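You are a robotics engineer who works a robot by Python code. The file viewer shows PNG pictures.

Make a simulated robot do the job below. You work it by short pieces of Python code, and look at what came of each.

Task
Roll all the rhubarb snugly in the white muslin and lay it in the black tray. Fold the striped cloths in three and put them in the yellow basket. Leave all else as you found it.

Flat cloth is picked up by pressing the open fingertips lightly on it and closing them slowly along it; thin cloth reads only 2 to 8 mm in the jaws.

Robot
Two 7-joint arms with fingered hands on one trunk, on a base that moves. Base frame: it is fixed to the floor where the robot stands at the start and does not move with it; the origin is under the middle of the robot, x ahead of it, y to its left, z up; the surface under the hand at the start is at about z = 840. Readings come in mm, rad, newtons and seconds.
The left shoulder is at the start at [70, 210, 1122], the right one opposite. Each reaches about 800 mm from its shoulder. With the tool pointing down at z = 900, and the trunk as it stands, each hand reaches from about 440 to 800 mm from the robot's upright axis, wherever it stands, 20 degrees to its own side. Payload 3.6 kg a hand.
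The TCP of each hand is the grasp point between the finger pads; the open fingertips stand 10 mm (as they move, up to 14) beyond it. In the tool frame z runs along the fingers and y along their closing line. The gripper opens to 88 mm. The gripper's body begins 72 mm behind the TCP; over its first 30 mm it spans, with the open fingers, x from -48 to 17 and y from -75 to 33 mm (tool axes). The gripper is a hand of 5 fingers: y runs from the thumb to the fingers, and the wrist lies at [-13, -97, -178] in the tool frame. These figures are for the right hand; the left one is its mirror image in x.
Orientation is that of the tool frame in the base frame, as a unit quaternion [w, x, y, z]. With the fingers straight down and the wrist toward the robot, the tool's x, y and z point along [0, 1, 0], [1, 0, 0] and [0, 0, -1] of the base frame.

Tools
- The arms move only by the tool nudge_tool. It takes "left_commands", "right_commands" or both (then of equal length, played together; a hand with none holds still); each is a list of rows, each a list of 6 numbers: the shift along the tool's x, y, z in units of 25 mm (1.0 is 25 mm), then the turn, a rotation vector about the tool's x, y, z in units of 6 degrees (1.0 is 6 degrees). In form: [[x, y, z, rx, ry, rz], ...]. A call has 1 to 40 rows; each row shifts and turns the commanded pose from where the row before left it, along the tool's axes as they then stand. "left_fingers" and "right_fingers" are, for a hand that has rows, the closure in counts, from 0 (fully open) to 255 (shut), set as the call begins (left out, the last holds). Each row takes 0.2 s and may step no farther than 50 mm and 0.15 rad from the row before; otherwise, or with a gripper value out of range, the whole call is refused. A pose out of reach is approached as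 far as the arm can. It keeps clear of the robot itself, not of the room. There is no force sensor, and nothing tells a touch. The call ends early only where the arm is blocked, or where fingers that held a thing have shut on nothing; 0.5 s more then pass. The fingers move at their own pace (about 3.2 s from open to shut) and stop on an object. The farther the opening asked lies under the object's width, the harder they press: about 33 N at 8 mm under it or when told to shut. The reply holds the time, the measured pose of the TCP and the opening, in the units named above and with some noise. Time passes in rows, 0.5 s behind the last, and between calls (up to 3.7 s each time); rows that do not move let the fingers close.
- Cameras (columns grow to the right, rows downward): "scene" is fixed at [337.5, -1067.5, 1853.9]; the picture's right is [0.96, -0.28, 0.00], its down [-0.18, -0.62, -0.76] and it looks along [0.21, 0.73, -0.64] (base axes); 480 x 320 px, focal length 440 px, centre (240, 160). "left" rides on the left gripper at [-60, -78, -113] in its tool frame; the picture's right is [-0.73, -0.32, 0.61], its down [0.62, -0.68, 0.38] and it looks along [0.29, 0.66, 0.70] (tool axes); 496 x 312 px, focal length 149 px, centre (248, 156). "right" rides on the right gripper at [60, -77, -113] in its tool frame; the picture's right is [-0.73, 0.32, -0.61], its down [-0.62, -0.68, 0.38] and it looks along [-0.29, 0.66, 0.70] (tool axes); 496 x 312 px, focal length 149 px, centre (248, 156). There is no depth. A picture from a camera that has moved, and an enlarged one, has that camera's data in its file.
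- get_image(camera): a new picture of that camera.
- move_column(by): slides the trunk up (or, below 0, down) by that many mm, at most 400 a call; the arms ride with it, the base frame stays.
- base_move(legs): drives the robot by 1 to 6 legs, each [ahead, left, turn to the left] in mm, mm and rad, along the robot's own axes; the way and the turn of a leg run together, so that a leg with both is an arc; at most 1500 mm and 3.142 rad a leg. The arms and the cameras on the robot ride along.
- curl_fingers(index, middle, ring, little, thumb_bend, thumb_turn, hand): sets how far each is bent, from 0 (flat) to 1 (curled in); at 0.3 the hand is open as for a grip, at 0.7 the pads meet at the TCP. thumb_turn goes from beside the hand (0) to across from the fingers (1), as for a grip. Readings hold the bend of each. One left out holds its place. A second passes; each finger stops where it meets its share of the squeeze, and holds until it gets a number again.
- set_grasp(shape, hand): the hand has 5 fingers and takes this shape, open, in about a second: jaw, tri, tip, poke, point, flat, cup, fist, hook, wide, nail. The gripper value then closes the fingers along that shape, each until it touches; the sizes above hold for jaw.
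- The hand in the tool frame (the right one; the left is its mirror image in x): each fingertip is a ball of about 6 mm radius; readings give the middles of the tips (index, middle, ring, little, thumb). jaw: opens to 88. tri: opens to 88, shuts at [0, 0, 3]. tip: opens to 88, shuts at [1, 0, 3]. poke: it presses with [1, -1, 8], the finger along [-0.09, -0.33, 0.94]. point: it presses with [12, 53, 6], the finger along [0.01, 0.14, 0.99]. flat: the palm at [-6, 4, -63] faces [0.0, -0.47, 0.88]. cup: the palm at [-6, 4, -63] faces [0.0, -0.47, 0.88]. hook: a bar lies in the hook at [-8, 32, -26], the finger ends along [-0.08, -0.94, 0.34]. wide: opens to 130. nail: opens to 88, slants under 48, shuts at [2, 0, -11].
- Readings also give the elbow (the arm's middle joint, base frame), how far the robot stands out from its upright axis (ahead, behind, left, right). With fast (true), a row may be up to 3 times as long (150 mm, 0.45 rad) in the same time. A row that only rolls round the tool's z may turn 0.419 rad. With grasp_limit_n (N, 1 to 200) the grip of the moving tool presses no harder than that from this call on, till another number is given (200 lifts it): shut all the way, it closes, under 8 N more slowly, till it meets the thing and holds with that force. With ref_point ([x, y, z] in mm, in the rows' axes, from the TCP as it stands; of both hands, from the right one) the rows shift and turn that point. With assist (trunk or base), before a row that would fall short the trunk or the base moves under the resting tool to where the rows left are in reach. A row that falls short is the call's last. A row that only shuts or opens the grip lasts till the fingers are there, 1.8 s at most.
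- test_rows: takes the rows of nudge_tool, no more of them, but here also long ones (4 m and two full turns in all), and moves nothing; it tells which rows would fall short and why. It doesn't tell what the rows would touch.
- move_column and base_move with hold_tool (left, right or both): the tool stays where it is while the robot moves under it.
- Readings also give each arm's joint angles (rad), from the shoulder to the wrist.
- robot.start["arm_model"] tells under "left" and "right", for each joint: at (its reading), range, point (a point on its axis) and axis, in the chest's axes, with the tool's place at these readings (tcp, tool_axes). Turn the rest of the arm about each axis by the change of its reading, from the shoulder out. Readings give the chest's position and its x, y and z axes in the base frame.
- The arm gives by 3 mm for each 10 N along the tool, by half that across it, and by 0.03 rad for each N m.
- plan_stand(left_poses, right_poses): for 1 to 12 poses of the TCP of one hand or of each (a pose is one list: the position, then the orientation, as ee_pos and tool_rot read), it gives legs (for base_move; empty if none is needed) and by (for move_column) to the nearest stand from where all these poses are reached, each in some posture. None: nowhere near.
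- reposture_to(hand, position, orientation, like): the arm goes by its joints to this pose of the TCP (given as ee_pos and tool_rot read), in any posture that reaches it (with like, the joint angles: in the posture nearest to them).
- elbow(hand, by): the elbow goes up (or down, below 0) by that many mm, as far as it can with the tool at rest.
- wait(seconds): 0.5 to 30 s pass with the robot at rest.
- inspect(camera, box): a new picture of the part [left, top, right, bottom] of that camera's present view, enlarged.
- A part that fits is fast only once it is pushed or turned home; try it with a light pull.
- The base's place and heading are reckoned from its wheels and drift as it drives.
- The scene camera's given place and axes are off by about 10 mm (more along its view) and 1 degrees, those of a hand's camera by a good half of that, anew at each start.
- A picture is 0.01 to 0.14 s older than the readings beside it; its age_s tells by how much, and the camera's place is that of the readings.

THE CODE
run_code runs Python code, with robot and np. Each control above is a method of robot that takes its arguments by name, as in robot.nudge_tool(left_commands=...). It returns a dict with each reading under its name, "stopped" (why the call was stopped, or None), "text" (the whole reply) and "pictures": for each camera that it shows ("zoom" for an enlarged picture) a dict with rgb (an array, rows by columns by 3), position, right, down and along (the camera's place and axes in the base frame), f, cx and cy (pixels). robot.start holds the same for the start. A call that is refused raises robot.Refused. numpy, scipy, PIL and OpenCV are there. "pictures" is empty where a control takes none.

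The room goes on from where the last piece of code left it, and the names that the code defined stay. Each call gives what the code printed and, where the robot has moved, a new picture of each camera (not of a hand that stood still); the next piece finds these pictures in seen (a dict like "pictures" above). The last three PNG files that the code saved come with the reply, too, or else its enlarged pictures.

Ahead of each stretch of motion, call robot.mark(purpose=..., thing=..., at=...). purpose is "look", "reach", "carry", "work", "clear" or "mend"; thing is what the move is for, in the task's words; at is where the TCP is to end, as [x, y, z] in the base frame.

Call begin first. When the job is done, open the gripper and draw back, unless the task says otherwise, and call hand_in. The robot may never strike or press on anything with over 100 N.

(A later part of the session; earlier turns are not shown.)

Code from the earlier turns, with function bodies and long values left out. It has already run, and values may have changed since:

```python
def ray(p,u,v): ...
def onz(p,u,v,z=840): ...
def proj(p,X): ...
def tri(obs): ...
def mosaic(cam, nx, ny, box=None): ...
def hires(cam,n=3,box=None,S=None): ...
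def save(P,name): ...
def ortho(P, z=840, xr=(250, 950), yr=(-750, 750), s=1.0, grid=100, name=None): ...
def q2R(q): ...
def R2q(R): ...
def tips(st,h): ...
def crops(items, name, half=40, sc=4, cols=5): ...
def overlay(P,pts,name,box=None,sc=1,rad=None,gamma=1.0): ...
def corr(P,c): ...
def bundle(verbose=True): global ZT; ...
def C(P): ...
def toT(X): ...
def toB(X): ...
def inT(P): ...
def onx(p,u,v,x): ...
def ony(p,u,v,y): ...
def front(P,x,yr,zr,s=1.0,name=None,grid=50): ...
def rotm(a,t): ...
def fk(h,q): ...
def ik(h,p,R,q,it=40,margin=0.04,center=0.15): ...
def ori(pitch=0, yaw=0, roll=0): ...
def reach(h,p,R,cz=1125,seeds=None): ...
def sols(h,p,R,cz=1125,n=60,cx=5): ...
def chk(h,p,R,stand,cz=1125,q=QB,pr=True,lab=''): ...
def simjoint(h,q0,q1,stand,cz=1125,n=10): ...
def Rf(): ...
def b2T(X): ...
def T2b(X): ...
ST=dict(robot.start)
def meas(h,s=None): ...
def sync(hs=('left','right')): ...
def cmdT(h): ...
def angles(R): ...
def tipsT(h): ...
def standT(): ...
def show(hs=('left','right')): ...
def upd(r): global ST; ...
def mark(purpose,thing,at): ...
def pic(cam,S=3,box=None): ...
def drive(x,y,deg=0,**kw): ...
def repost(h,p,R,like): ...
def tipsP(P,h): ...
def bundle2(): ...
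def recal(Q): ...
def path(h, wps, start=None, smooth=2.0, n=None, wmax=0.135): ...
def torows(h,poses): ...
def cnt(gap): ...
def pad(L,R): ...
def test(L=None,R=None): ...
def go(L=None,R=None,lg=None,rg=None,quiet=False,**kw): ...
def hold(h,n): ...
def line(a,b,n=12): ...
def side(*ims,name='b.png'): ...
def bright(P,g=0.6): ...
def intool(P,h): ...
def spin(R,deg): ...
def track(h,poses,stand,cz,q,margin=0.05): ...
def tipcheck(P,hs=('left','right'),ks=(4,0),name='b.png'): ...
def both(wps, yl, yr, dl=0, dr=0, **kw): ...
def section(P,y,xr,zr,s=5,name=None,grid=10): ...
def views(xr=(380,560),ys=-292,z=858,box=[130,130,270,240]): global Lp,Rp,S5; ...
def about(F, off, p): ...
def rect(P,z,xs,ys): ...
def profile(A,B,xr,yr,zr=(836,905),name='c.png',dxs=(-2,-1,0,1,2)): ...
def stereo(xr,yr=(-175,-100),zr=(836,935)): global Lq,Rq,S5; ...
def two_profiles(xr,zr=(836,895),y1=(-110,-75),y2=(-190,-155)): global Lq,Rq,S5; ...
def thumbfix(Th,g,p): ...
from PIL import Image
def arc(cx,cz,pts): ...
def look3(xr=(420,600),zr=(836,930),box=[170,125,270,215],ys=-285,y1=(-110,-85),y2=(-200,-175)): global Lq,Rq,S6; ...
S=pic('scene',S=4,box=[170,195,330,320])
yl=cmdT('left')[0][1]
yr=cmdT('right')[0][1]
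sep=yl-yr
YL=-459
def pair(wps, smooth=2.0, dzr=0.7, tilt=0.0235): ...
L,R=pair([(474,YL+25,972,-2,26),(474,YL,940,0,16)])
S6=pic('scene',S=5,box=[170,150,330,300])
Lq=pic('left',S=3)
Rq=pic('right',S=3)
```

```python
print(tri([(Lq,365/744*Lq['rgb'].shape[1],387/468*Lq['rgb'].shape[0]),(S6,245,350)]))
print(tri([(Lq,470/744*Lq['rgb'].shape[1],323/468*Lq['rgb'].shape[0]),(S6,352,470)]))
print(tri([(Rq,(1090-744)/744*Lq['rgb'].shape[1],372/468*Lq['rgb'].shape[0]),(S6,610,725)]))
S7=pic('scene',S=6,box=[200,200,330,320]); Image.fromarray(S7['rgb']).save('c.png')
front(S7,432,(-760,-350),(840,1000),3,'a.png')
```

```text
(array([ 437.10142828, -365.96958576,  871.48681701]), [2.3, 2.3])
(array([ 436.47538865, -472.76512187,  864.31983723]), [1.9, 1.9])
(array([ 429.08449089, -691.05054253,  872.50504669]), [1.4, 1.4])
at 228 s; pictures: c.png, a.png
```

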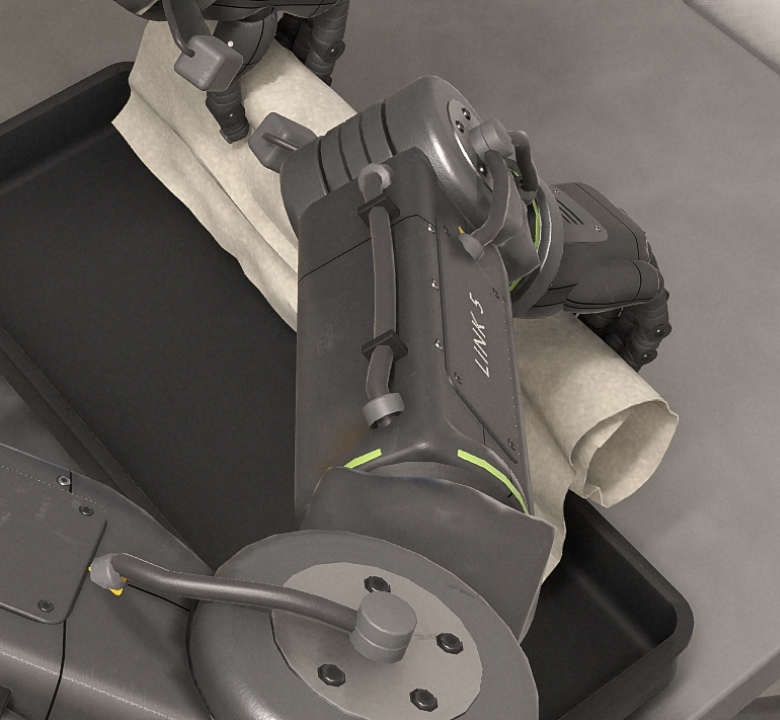

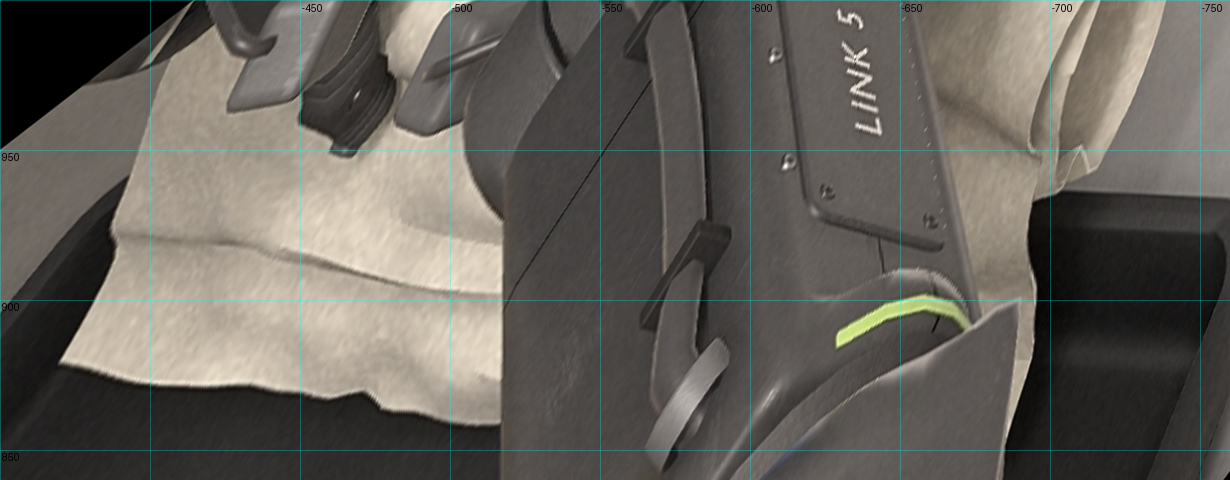

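```python
L,R=pair([(461,YL,926,0,10),(424,YL,902,-2,12),(390,YL,881,-4,11)],smooth=1.5)
test(L,R); go(L,R)
print(tipsT('left').round(1)); print(tipsT('right').round(1))
S7=pic('scene',S=6,box=[180,200,320,320]); Image.fromarray(S7['rgb']).save('c.png')
Lq=pic('left',S=3); Rq=pic('right',S=3)
side(Image.fromarray(Lq['rgb']).resize((744,468)),Image.fromarray(Rq['rgb']).resize((744,468)),name='b.png')
side(Image.fromarray(ortho(Lq,846,(300,480),(-760,-340),s=1.8,grid=20)),Image.fromarray(ortho(Rq,846,(300,480),(-760,-340),s=1.8,grid=20)),name='a.png')
```

```text
TEST 11 rows: every row is in reach
left fingertips at the last pose, as now bent (base frame): [[539.0, -286.0, 876.0], [533.0, -272.0, 875.0], [533.0, -259.0, 881.0], [523.0, -248.0, 891.0], [503.0, -295.0, 881.0]]
right fingertips at the last pose, as now bent (base frame): [[597.0, -449.0, 878.0], [603.0, -463.0, 878.0], [615.0, -472.0, 881.0], [617.0, -485.0, 891.0], [566.0, -466.0, 882.0]]
left T [ 392.4 -457.6  881.4] pyr [-4.  -0.  -0.1] cmd-meas [-0.2 -1.4 -0.4] 0.002 gap 16.1 q [ 1.3   0.1  -1.95  1.65  0.65 -1.31  1.86] elb [ 303. -174. 1178.]
right T [ 387.9 -640.5  882.5] pyr [-3.8  0.2  0.1] cmd-meas [-0.1 -1.3 -0.8] 0.005 gap 18.2 q [ 1.03  1.14 -1.66  2.05  0.46 -0.95  1.32] elb [ 139. -863. 1188.]
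t 230.6 stand [ -62.6 -382.7   -0.3] chest z 1273.7 stopped None
[[ 401.6 -463.2  876.1]
 [ 401.  -448.1  874.9]
 [ 406.1 -434.5  881.7]
 [ 400.1 -421.   890.9]
 [ 364.5 -457.6  881.8]]
[[ 396.7 -636.   877.8]
 [ 396.7 -650.7  877.7]
 [ 405.8 -664.   880.7]
 [ 403.1 -677.3  891.7]
 [ 361.9 -639.7  882.7]]
at 231 s; pictures: scene, right, left, c.png, b.png, a.png
```

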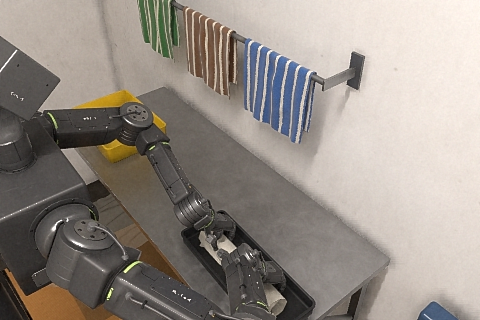

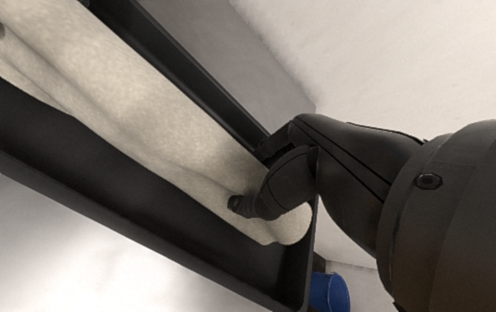

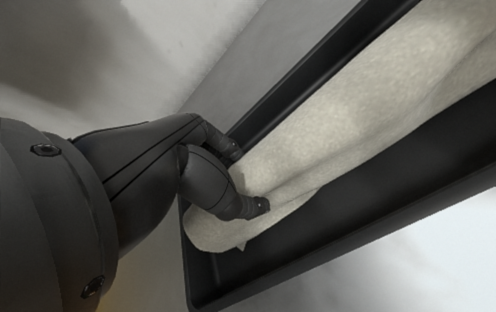

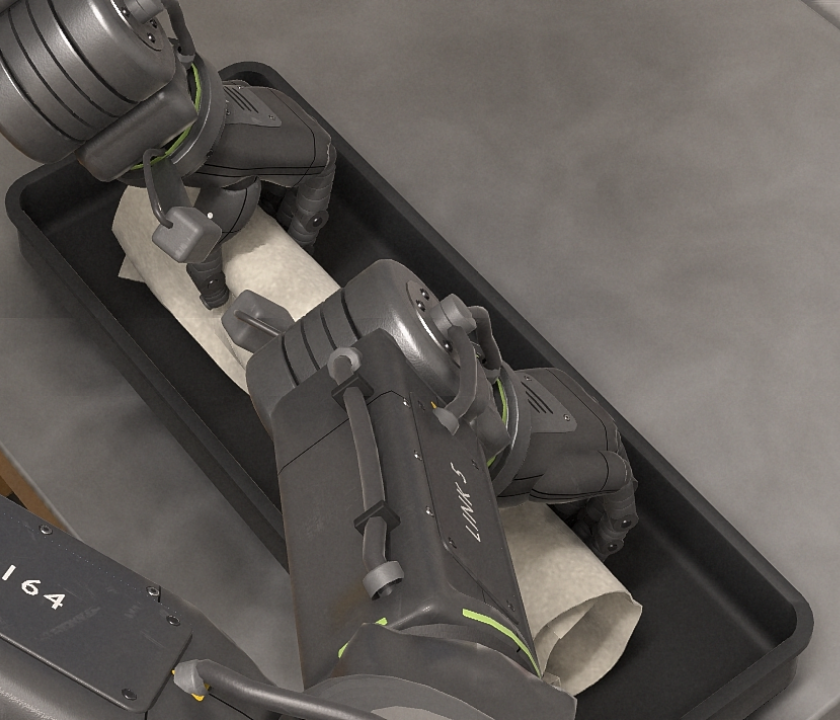

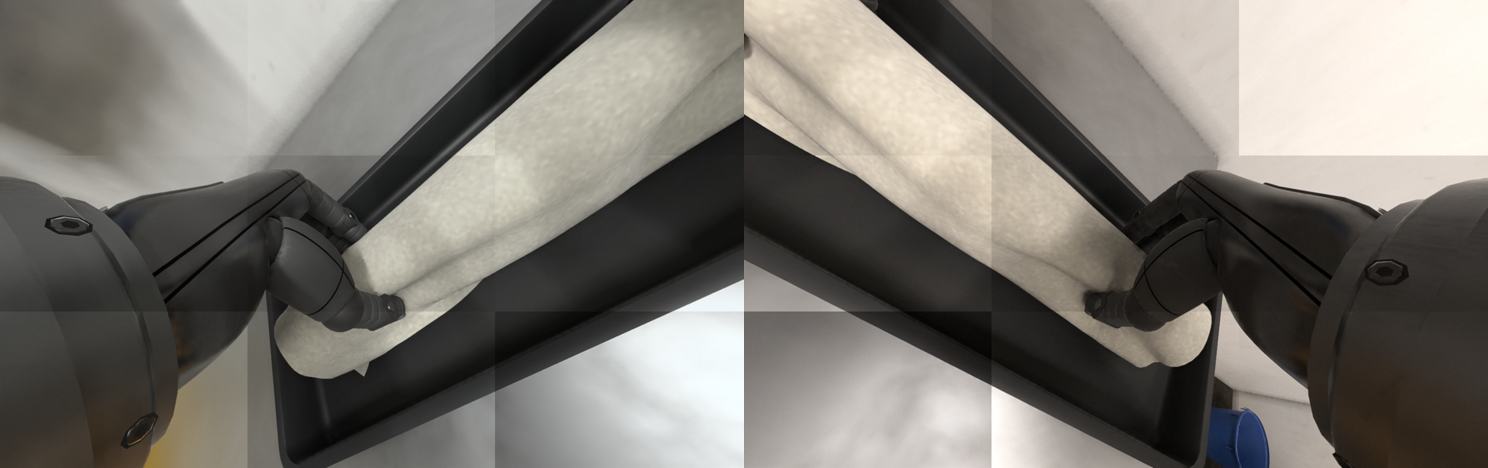

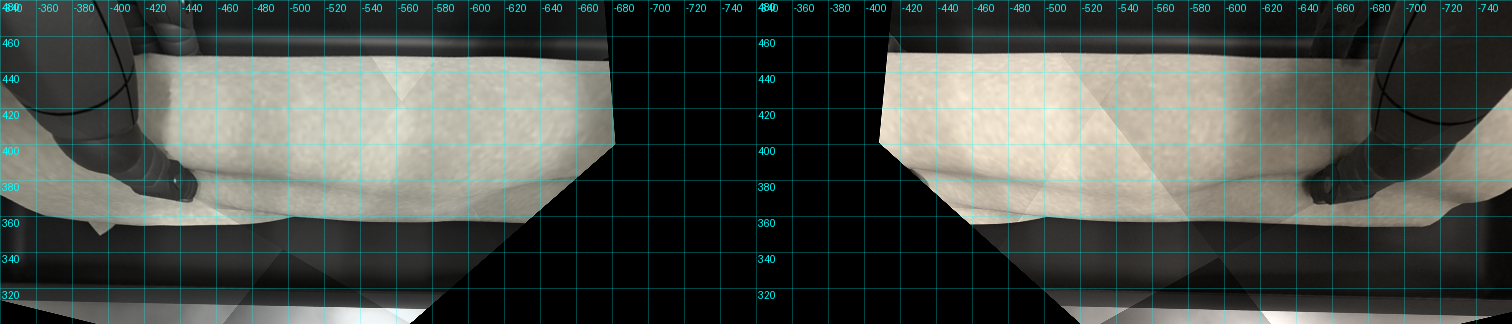

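```python
S7=pic('scene',S=6,box=[190,220,245,275]); Image.fromarray(S7['rgb']).resize((990,990),Image.BICUBIC).save('a.png')
A=pic('left',S=6,box=[170,130,380,280]); Image.fromarray(A['rgb']).save('b.png')
B=pic('right',S=6,box=[0,0,200,200]); Image.fromarray(B['rgb']).save('c.png')
print(tri([(Lq,363/744*Lq['rgb'].shape[1],377/468*Lq['rgb'].shape[0]),(pic('scene',S=6,box=[180,200,320,320]),118,277)]))
```

```text
(array([ 353.18971651, -378.66892027,  827.21135574]), [0.7, 0.7])
at 231 s; pictures: a.png, b.png, c.png
```

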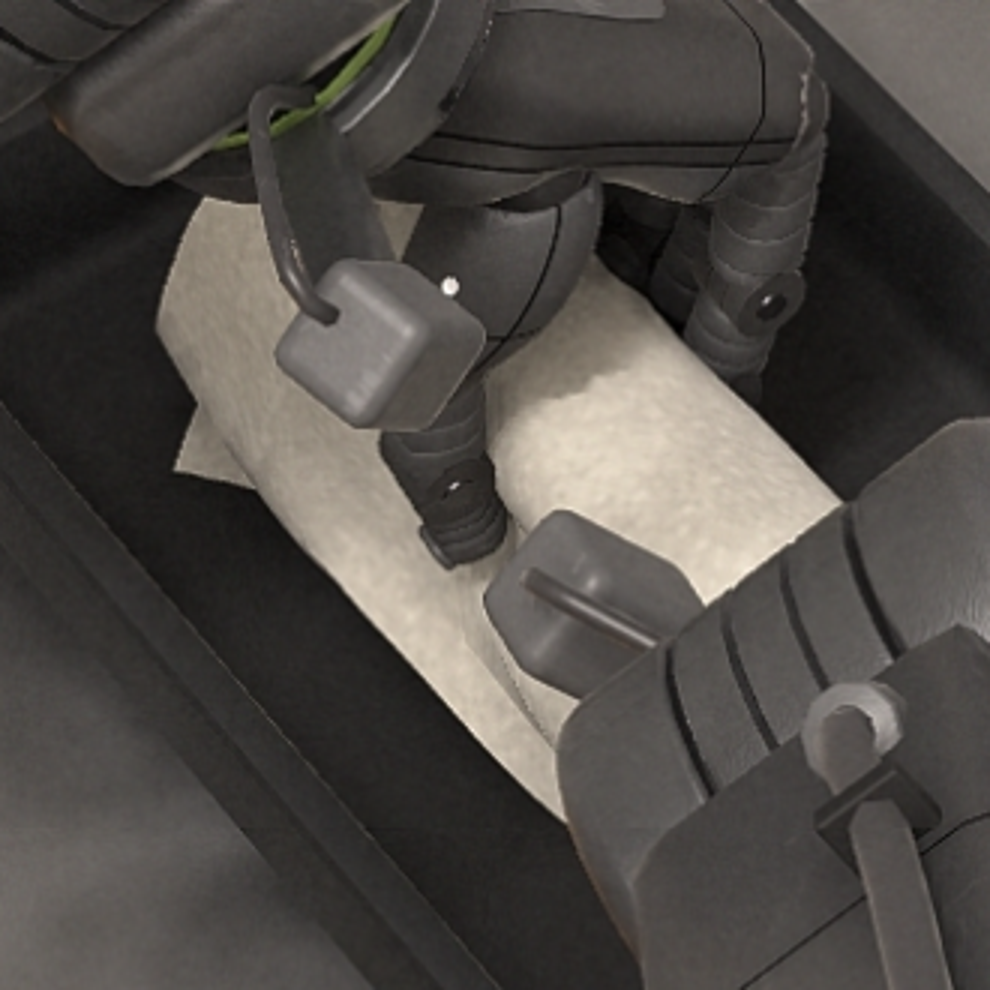

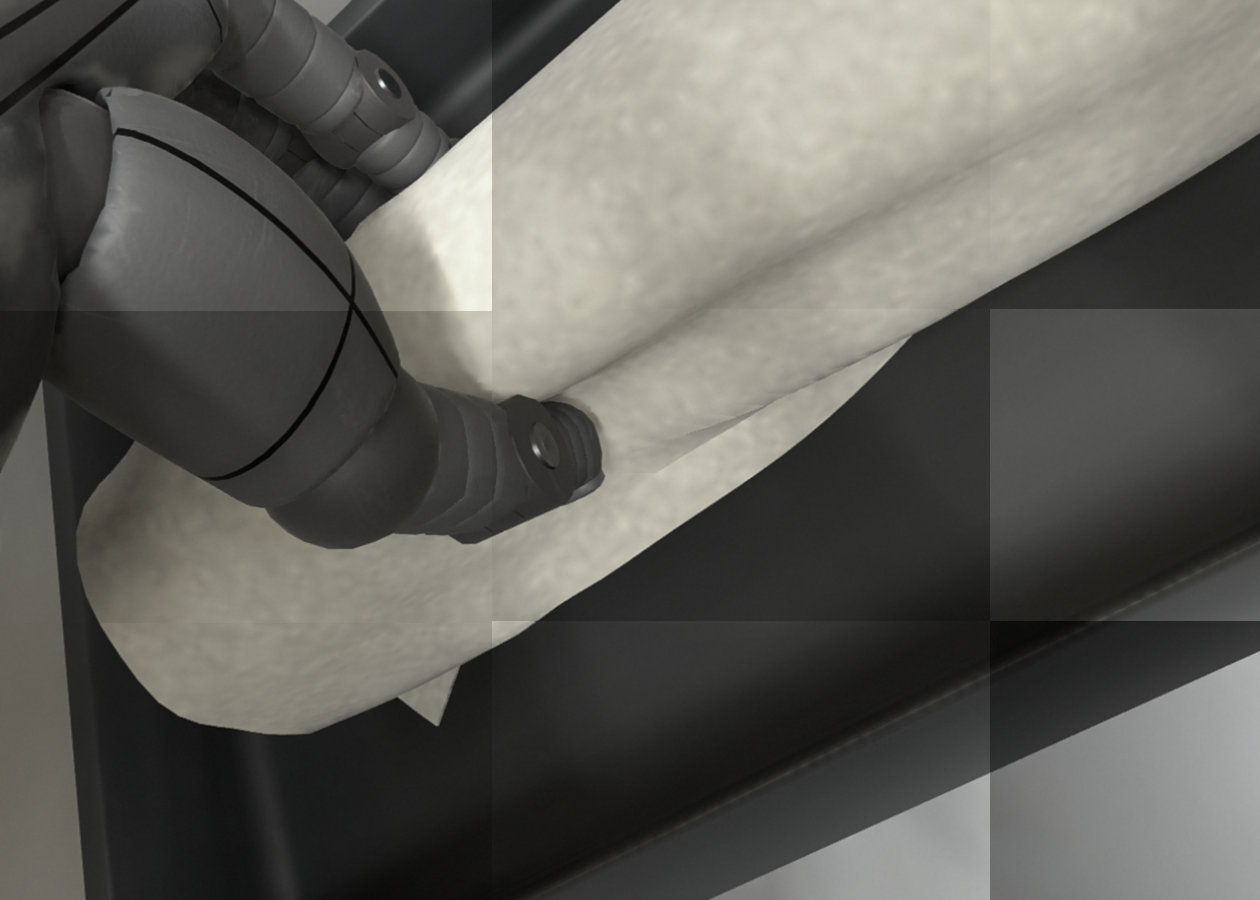

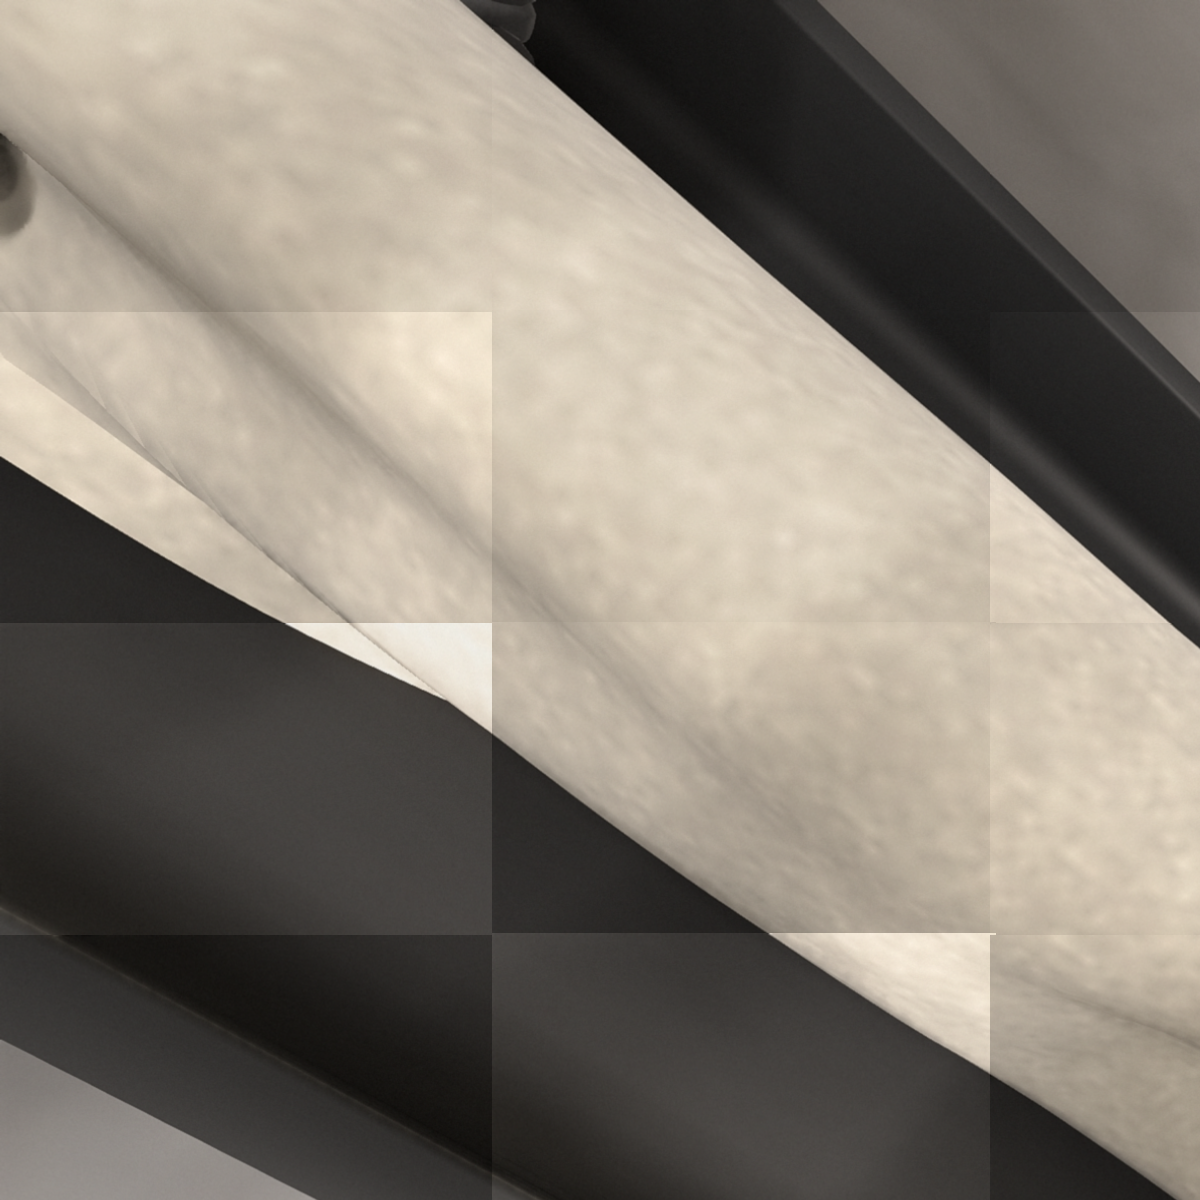

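```python
mark('carry','rhubarb roll',[377,-642,877])
L,R=pair([(378,YL,879,-4,5)],smooth=1)
go(L,R,quiet=True)
mark('clear','rhubarb roll',[376,-642,935])
L,R=pair([(375,YL,877,-4,1),('hold',4)],smooth=1)
go(L,R,lg=62,rg=62)
print(tipsT('left').round(1)); print(tipsT('right').round(1))
S7=pic('scene',S=6,box=[180,200,320,320]); Image.fromarray(S7['rgb']).save('c.png')
Lq=pic('left',S=4); Rq=pic('right',S=4)
profile(Lq,Rq,(310,470),(-570,-530),(836,930),name='b.png',dxs=(-1,0,1))
side(Image.fromarray(ortho(Lq,860,(300,480),(-760,-340),s=1.8,grid=20)),Image.fromarray(ortho(Rq,860,(300,480),(-760,-340),s=1.8,grid=20)),name='a.png')
```

```text
left T [ 376.8 -457.5  877.2] pyr [-4.1  0.1 -0.1] cmd-meas [ 0.4 -1.5 -0.2] 0.003 gap 62.3 q [ 1.3   0.09 -1.97  1.68  0.64 -1.33  1.9 ] elb [ 302. -176. 1176.]
right T [ 372.7 -640.3  878.9] pyr [-3.8  0.1  0. ] cmd-meas [ 0.2 -1.5 -1.2] 0.004 gap 63.5 q [ 1.    1.16 -1.66  2.09  0.42 -0.96  1.36] elb [ 131. -866. 1187.]
t 234.8 stand [ -62.6 -382.7   -0.3] chest z 1273.5 stopped None
[[ 413.  -461.4  870.3]
 [ 414.4 -447.6  871.7]
 [ 414.2 -434.5  875.2]
 [ 415.6 -420.9  885.7]
 [ 338.6 -457.7  878.4]]
[[ 410.2 -635.9  873.3]
 [ 409.1 -650.3  873.8]
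 [ 410.7 -663.5  876.6]
 [ 411.  -676.1  887.2]
 [ 334.4 -641.4  879.2]]
max corr 0.98396003
at 235 s; pictures: scene, right, left, c.png, b.png, a.png
```

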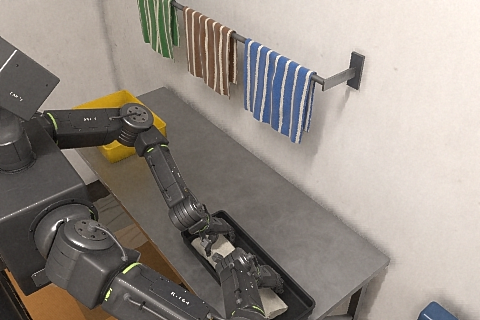

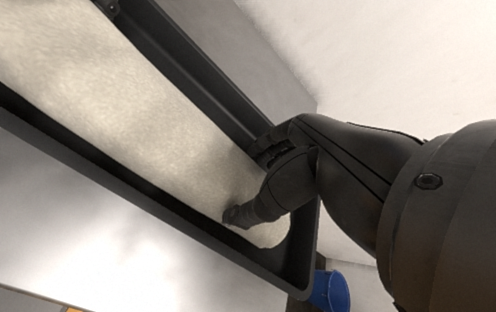

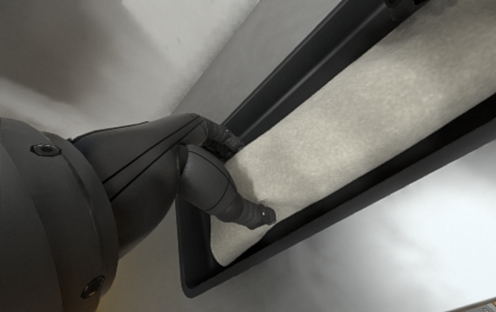

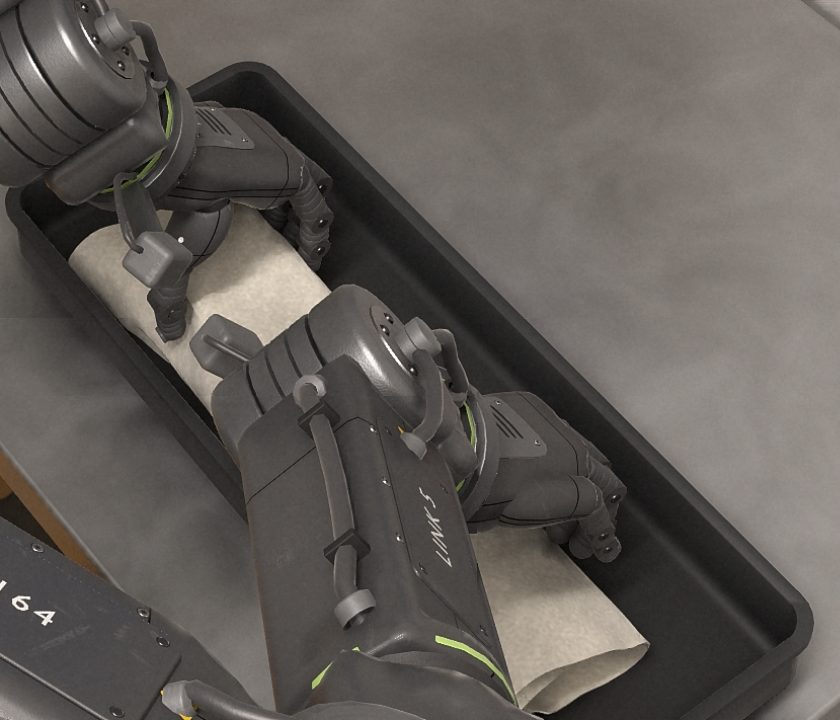

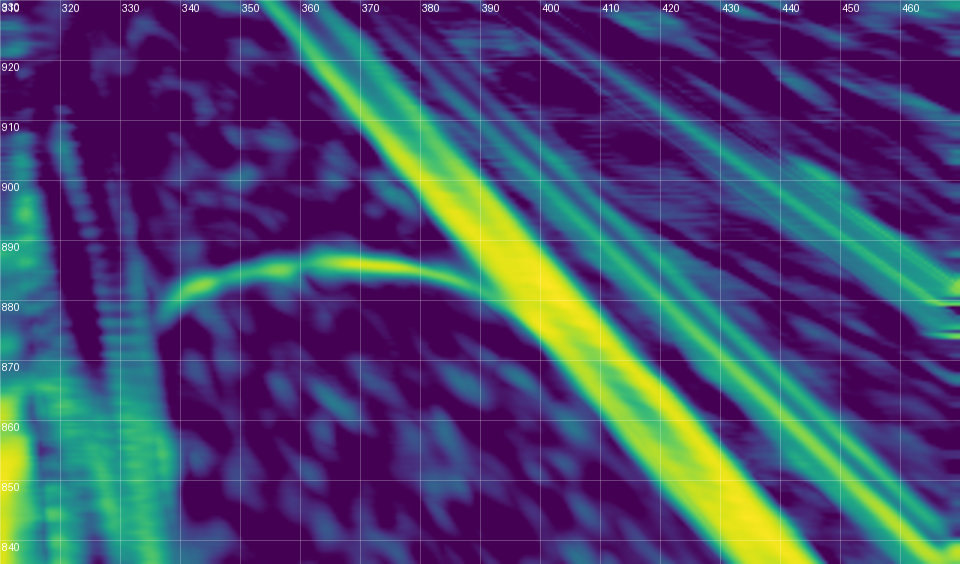

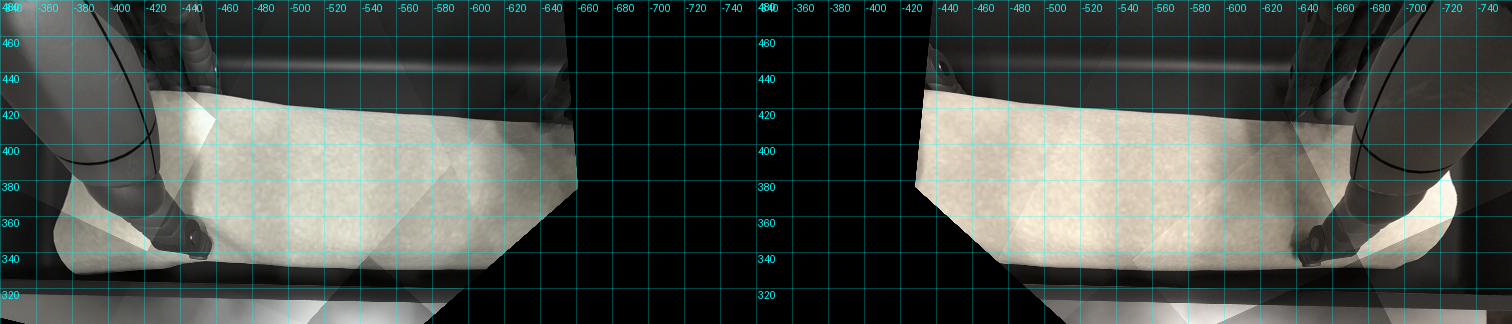

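```python
L,R=pair([(376,YL,892,-4,7),(385,YL+10,960,0,22)],smooth=1.5)
go(L,R,lg=72,rg=72)
S7=pic('scene',S=6,box=[180,200,320,320]); Image.fromarray(S7['rgb']).save('c.png')
Lq=pic('left',S=4); Rq=pic('right',S=4)
profile(Lq,Rq,(310,470),(-560,-520),(836,910),name='b.png',dxs=(-1,0,1))
side(Image.fromarray(ortho(Lq,862,(300,480),(-760,-340),s=1.8,grid=20)),Image.fromarray(ortho(Rq,862,(300,480),(-760,-340),s=1.8,grid=20)),name='a.png')
```

```text
left T [ 386.7 -448.3  960.1] pyr [-0.   0.1 -0.2] cmd-meas [ 0.5 -0.7 -0.1] 0.003 gap 71.3 q [ 1.62  0.08 -2.07  1.87  0.82 -1.31  2.05] elb [ 317. -178. 1276.]
right T [ 382.3 -630.3  961.6] pyr [ 0.1 -0.   0.1] cmd-meas [ 0.5 -1.5 -0.9] 0.002 gap 73.1 q [ 1.16  1.22 -1.63  2.26  0.52 -1.08  1.33] elb [ 128. -876. 1220.]
t 236.6 stand [ -62.6 -382.7   -0.3] chest z 1276.9 stopped None
max corr 0.9717183
at 237 s; pictures: scene, right, left, c.png, b.png, a.png
```

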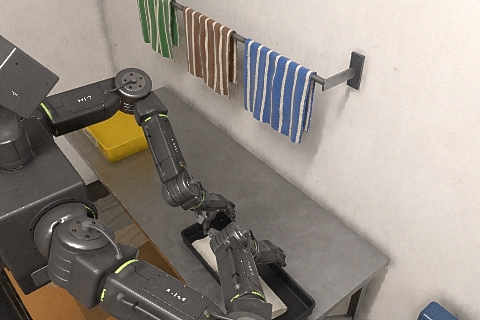

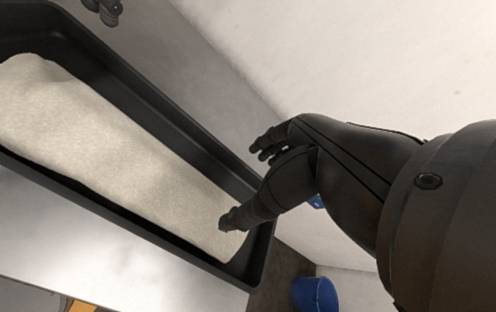

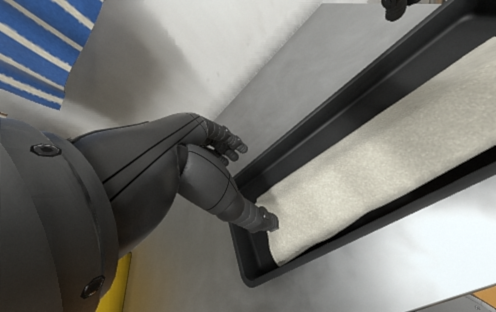

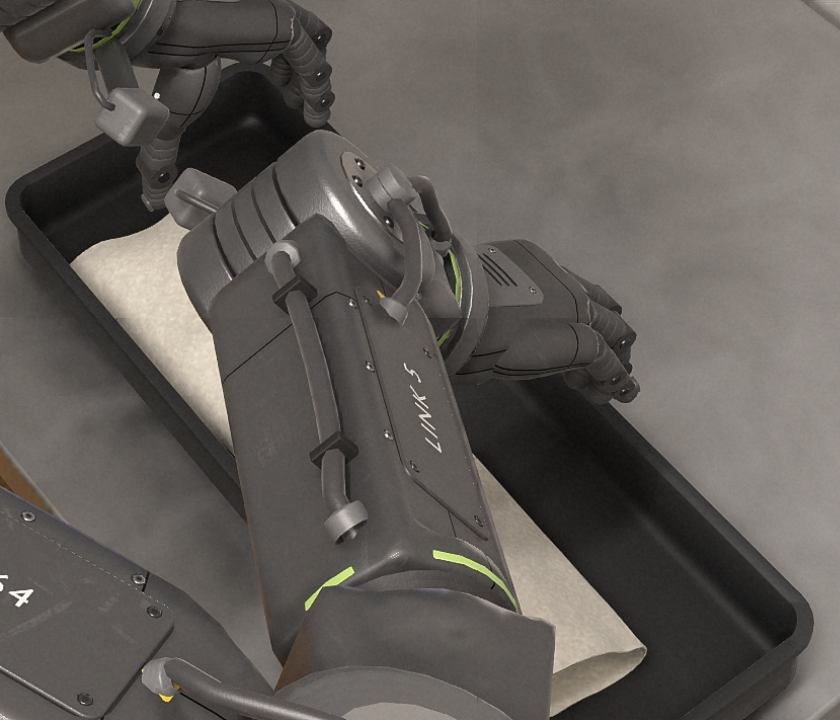

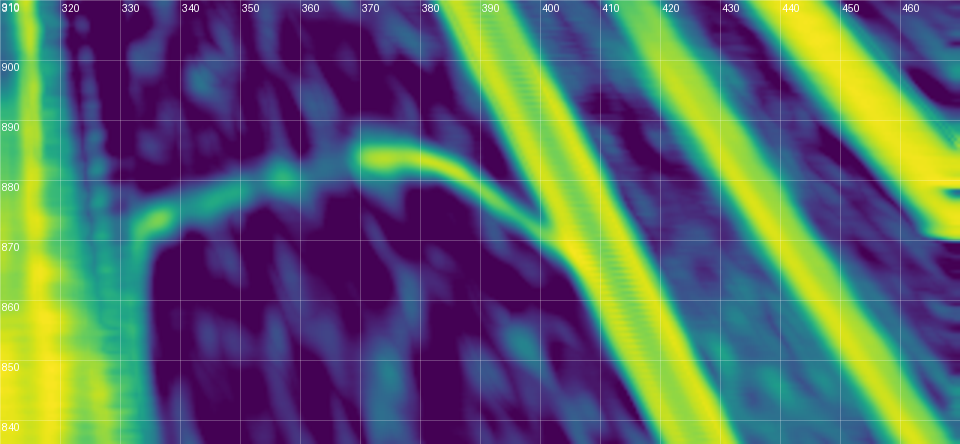

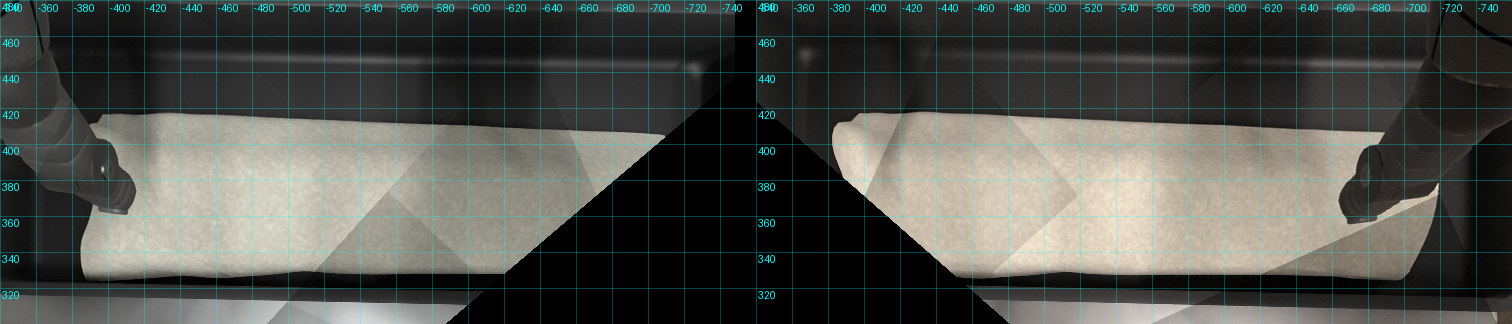

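```python
am=robot.start['arm_model']
print([np.round(j['range'],2).tolist() for j in am['right']['joints']] if 'joints' in am['right'] else am['right'])
S=pic('scene',S=5,box=[130,0,340,160]); Image.fromarray(S['rgb']).save('a.png')
front(S,640,(-520,430),(1080,1380),1.6,'b.png',grid=20)
ims=[Image.fromarray(robot.start['pictures'][k]['rgb']) for k in ('scene','left','right')]
side(*ims,name='c.png')
```

```text
{'at': [2.26666, 1.05121, -2.01603, 2.03418, -1.73835, 1.1973, -2.13855], 'range': [[-1.15192, 2.96706], [-0.40143, 2.56563], [-2.56563, 2.56563], [0.03491, 2.51327], [-2.86234, 2.86234], [-1.41372, 1.41372], [-3.00197, 3.00197]], 'point': [[65.0, -139.9, -2.9], [65.0, -207.9, -2.7], [100.0, -287.7, 26.9], [207.0, -460.9, 101.1], [285.6, -404.1, 112.9], [407.3, -247.9, 115.3], [440.8, -247.9, 71.7]], 'axis': [[0.0, -1.0, 0.0022], [0.6444, -0.0017, -0.7647], [0.3797, -0.8673, 0.3218], [-0.2957, 0.2159, 0.9306], [0.6145, 0.7888, 0.0122], [-0.6718, 0.5314, -0.516], [0.6093, 0.0003, -0.793]], 'slides': [False, False, False, False, False, False, False], 'tcp': [505.7, -235.5, -61.7], 'tool_axes': [[-0.0062, 1.0, -0.0044], [0.9999, 0.0062, 0.0093], [0.0094, -0.0044, -0.9999]]}
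at 237 s; pictures: a.png, b.png, c.png
```

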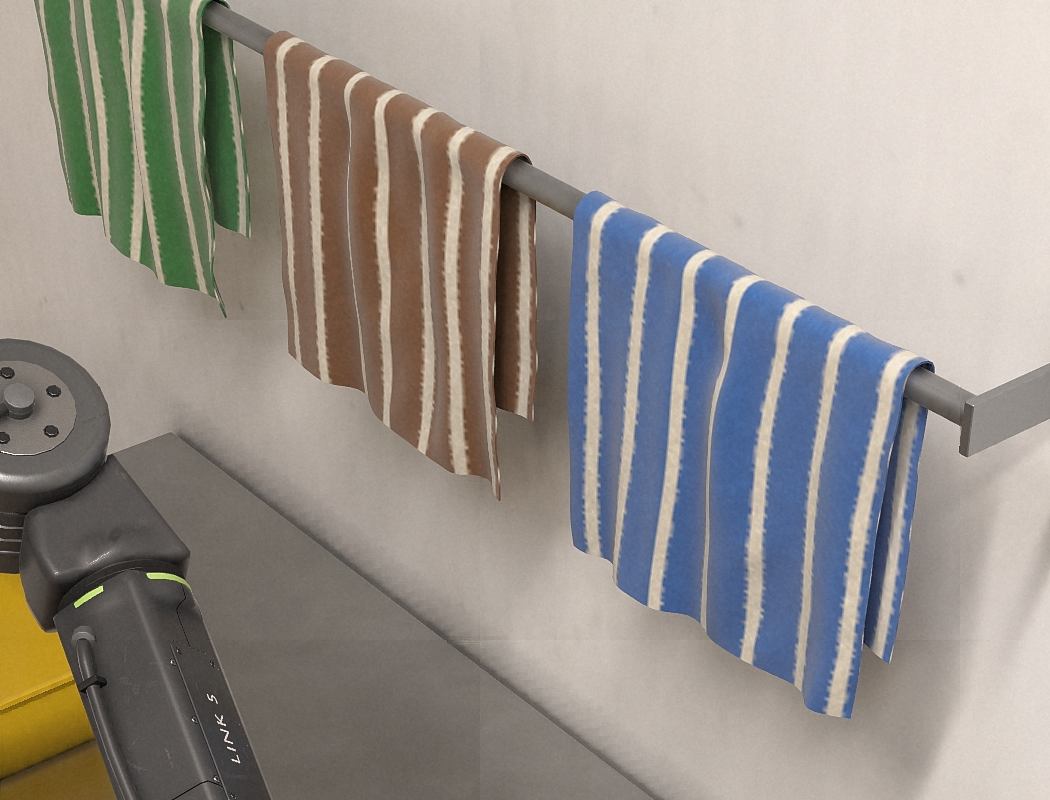

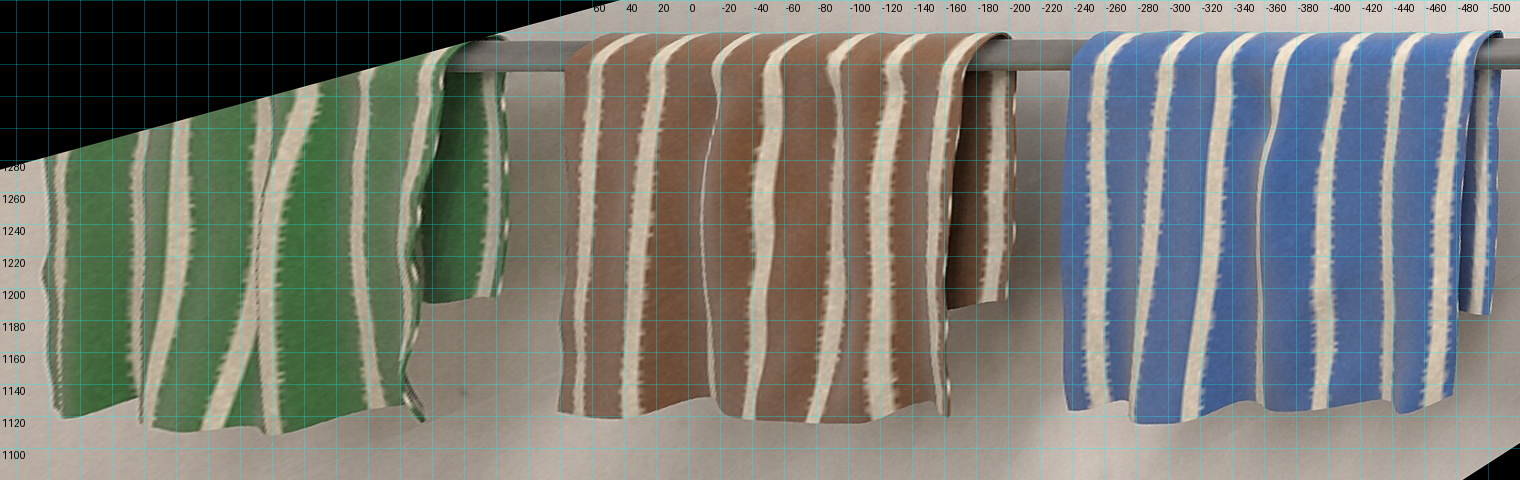

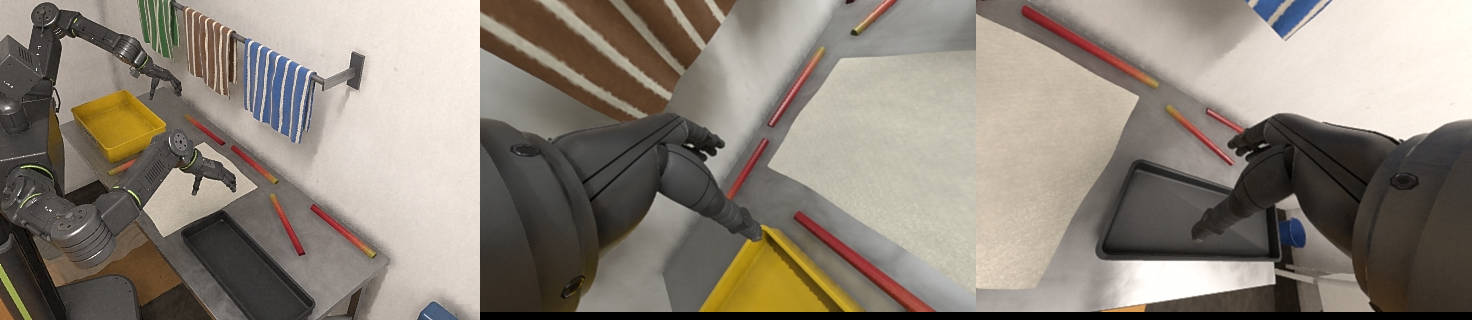

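```python
def track(h,poses,stand,cz,q,pr=False):
    out=[]
    for p,Rm in poses:
        pc=np.array(p,float)-[stand[0]+5,stand[1],cz]
        q,e,a=ik(h,pc,Rm,q,it=40)
        ps=fk(h,q)[2]+[stand[0]+5,stand[1],cz]
        out.append((q.copy(),e,a,ps))
    return out
q0=np.array([1.0,0.55,-1.45,1.6,0.55,-1.2,1.2])
for sx in (-61,-10,40):
  for cz in (1274,1180,1100,1020):
    res=[]
    for P in (100,110,120,130):
        pth=path('right',[([520,-100,1050],ori(70),40),([640,-100,1143],ori(P),40)],start=(np.array([440.,-100,960]),ori(0)))
        o=track('right',pth,(sx,0),cz,q0)
        q,e,a,ps=o[-1]
        res.append(f"p{P}: e{e:.0f}/{a:.2f} mx{max(x[2] for x in o):.2f} elb{ps[3].round(0).astype(int).tolist()} q{q.round(1).tolist()}")
    print(sx,cz); [print('   ',s) for s in res]
```

```text
-61 1274
    p100: e0/0.00 mx0.00 elb[242, -269, 1079] q[0.8, 0.3, -1.1, 1.1, -1.8, -1.1, 2.4]
    p110: e0/0.00 mx0.00 elb[256, -230, 1088] q[0.9, 0.2, -1.1, 0.7, -2.0, -1.3, 2.6]
    p120: e9/0.05 mx0.05 elb[249, -176, 1081] q[0.8, -0.1, -0.4, 0.5, -2.8, -1.4, 2.9]
    p130: e25/0.18 mx0.18 elb[244, -185, 1073] q[0.8, -0.0, -0.4, 0.6, -2.8, -1.4, 2.9]
-61 1180
    p100: e0/0.00 mx0.23 elb[253, -295, 1010] q[0.9, 0.4, -1.0, 1.3, -1.6, -1.0, 2.2]
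    p110: e0/0.00 mx0.26 elb[262, -273, 1015] q[0.9, 0.3, -1.1, 1.1, -1.8, -1.1, 2.4]
    p120: e0/0.00 mx0.09 elb[275, -237, 1024] q[1.0, 0.2, -1.0, 0.8, -2.0, -1.3, 2.6]
    p130: e8/0.05 mx0.23 elb[269, -180, 1014] q[0.9, -0.1, -0.4, 0.6, -2.8, -1.4, 2.9]
-61 1100
    p100: e0/0.00 mx0.26 elb[272, -313, 975] q[1.1, 0.4, -1.1, 1.4, -1.4, -1.0, 2.0]
    p110: e0/0.00 mx0.24 elb[275, -290, 965] q[1.1, 0.4, -1.0, 1.3, -1.7, -1.0, 2.2]
    p120: e0/0.00 mx0.25 elb[284, -265, 971] q[1.1, 0.3, -1.1, 1.0, -1.9, -1.2, 2.5]
    p130: e0/0.00 mx0.26 elb[293, -215, 977] q[1.1, 0.1, -0.9, 0.7, -2.2, -1.4, 2.7]
-61 1020
    p100: e0/0.00 mx0.14 elb[289, -327, 968] q[1.4, 0.5, -1.3, 1.5, -1.1, -1.0, 1.9]
    p110: e0/0.00 mx0.08 elb[290, -302, 934] q[1.2, 0.4, -1.1, 1.3, -1.5, -1.0, 2.1]
    p120: e0/0.00 mx0.23 elb[297, -279, 933] q[1.2, 0.3, -1.1, 1.1, -1.7, -1.1, 2.3]
    p130: e0/0.00 mx0.12 elb[305, -245, 940] q[1.3, 0.2, -1.1, 0.9, -1.9, -1.3, 2.6]
-10 1274
    p100: e0/0.00 mx0.12 elb[252, -292, 1046] q[0.6, 0.4, -0.9, 1.4, -1.9, -1.1, 2.3]
    p110: e0/0.00 mx0.22 elb[268, -272, 1053] q[0.7, 0.3, -1.0, 1.1, -2.1, -1.3, 2.5]
    p120: e0/0.00 mx0.27 elb[270, -214, 1046] q[0.7, 0.1, -0.6, 0.8, -2.5, -1.4, 2.7]
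    p130: e12/0.12 mx0.12 elb[266, -195, 1042] q[0.6, -0.0, -0.4, 0.8, -2.8, -1.4, 2.8]
-10 1180
    p100: e0/0.00 mx0.19 elb[270, -311, 976] q[0.7, 0.4, -0.9, 1.6, -1.6, -0.9, 2.0]
    p110: e0/0.00 mx0.30 elb[280, -298, 981] q[0.8, 0.4, -0.9, 1.4, -1.9, -1.1, 2.2]
    p120: e0/0.00 mx0.25 elb[293, -277, 988] q[0.8, 0.3, -1.0, 1.2, -2.1, -1.3, 2.4]
    p130: e0/0.00 mx0.26 elb[297, -226, 981] q[0.8, 0.1, -0.7, 0.9, -2.5, -1.4, 2.7]
-10 1100
    p100: e0/0.00 mx0.20 elb[291, -315, 924] q[0.9, 0.4, -0.8, 1.7, -1.4, -0.8, 1.8]
    p110: e0/0.00 mx0.18 elb[299, -310, 931] q[0.9, 0.4, -0.9, 1.5, -1.7, -1.0, 2.1]
    p120: e0/0.00 mx0.22 elb[306, -291, 931] q[0.9, 0.3, -0.9, 1.4, -2.0, -1.1, 2.3]
    p130: e0/0.00 mx0.20 elb[320, -271, 944] q[1.0, 0.3, -1.0, 1.1, -2.1, -1.3, 2.5]
-10 1020
    p100: e0/0.00 mx0.14 elb[321, -333, 910] q[1.1, 0.5, -1.0, 1.7, -1.1, -0.9, 1.7]
    p110: e0/0.00 mx0.17 elb[322, -322, 902] q[1.1, 0.5, -1.0, 1.6, -1.4, -0.9, 1.9]
    p120: e0/0.00 mx0.19 elb[327, -306, 898] q[1.1, 0.4, -1.0, 1.5, -1.7, -1.0, 2.2]
    p130: e0/0.00 mx0.15 elb[336, -286, 904] q[1.1, 0.3, -1.0, 1.3, -1.9, -1.2, 2.4]
40 1274
    p100: e0/0.00 mx0.21 elb[262, -306, 1022] q[0.5, 0.4, -0.8, 1.6, -1.9, -1.0, 2.2]
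    p110: e0/0.00 mx0.26 elb[280, -295, 1029] q[0.5, 0.4, -0.9, 1.4, -2.1, -1.2, 2.3]
    p120: e0/0.00 mx0.21 elb[294, -268, 1031] q[0.6, 0.3, -0.9, 1.2, -2.3, -1.4, 2.5]
    p130: e5/0.06 mx0.21 elb[281, -207, 1015] q[0.5, 0.0, -0.4, 1.0, -2.8, -1.4, 2.8]
40 1180
    p100: e176/0.69 mx0.69 elb[264, -83, 1413] q[2.6, -0.4, -2.5, 2.1, 0.5, -1.4, 3.0]
    p110: e186/0.84 mx0.84 elb[265, -83, 1412] q[2.6, -0.4, -2.5, 2.1, 0.5, -1.4, 3.0]
    p120: e201/0.99 mx0.99 elb[271, -83, 1409] q[2.6, -0.4, -2.5, 2.0, 0.4, -1.4, 2.9]
    p130: e0/0.00 mx1.04 elb[326, -280, 970] q[0.7, 0.3, -0.9, 1.3, -2.3, -1.4, 2.4]
40 1100
    p100: e0/0.00 mx0.53 elb[352, -375, 1006] q[1.2, 0.7, -1.4, 1.9, -1.1, -1.3, 1.8]
    p110: e178/0.71 mx0.71 elb[227, -83, 1353] q[2.8, -0.4, -2.5, 2.1, 0.5, -1.4, 3.0]
    p120: e188/0.86 mx0.86 elb[229, -83, 1353] q[2.8, -0.4, -2.5, 2.1, 0.5, -1.4, 3.0]
    p130: e206/1.01 mx1.01 elb[238, -83, 1348] q[2.8, -0.4, -2.5, 2.0, 0.4, -1.4, 2.9]
40 1020
    p100: e0/0.00 mx0.23 elb[358, -353, 905] q[1.1, 0.6, -1.0, 2.0, -1.0, -1.0, 1.5]
    p110: e0/0.00 mx0.45 elb[363, -360, 927] q[1.2, 0.6, -1.2, 1.8, -1.3, -1.1, 1.8]
    p120: e0/0.00 mx0.71 elb[371, -354, 941] q[1.3, 0.6, -1.3, 1.7, -1.5, -1.3, 2.0]
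    p130: e0/0.00 mx0.86 elb[376, -333, 924] q[1.2, 0.5, -1.2, 1.5, -1.7, -1.3, 2.1]
at 237 s; pictures: none, as the robot has not moved
```

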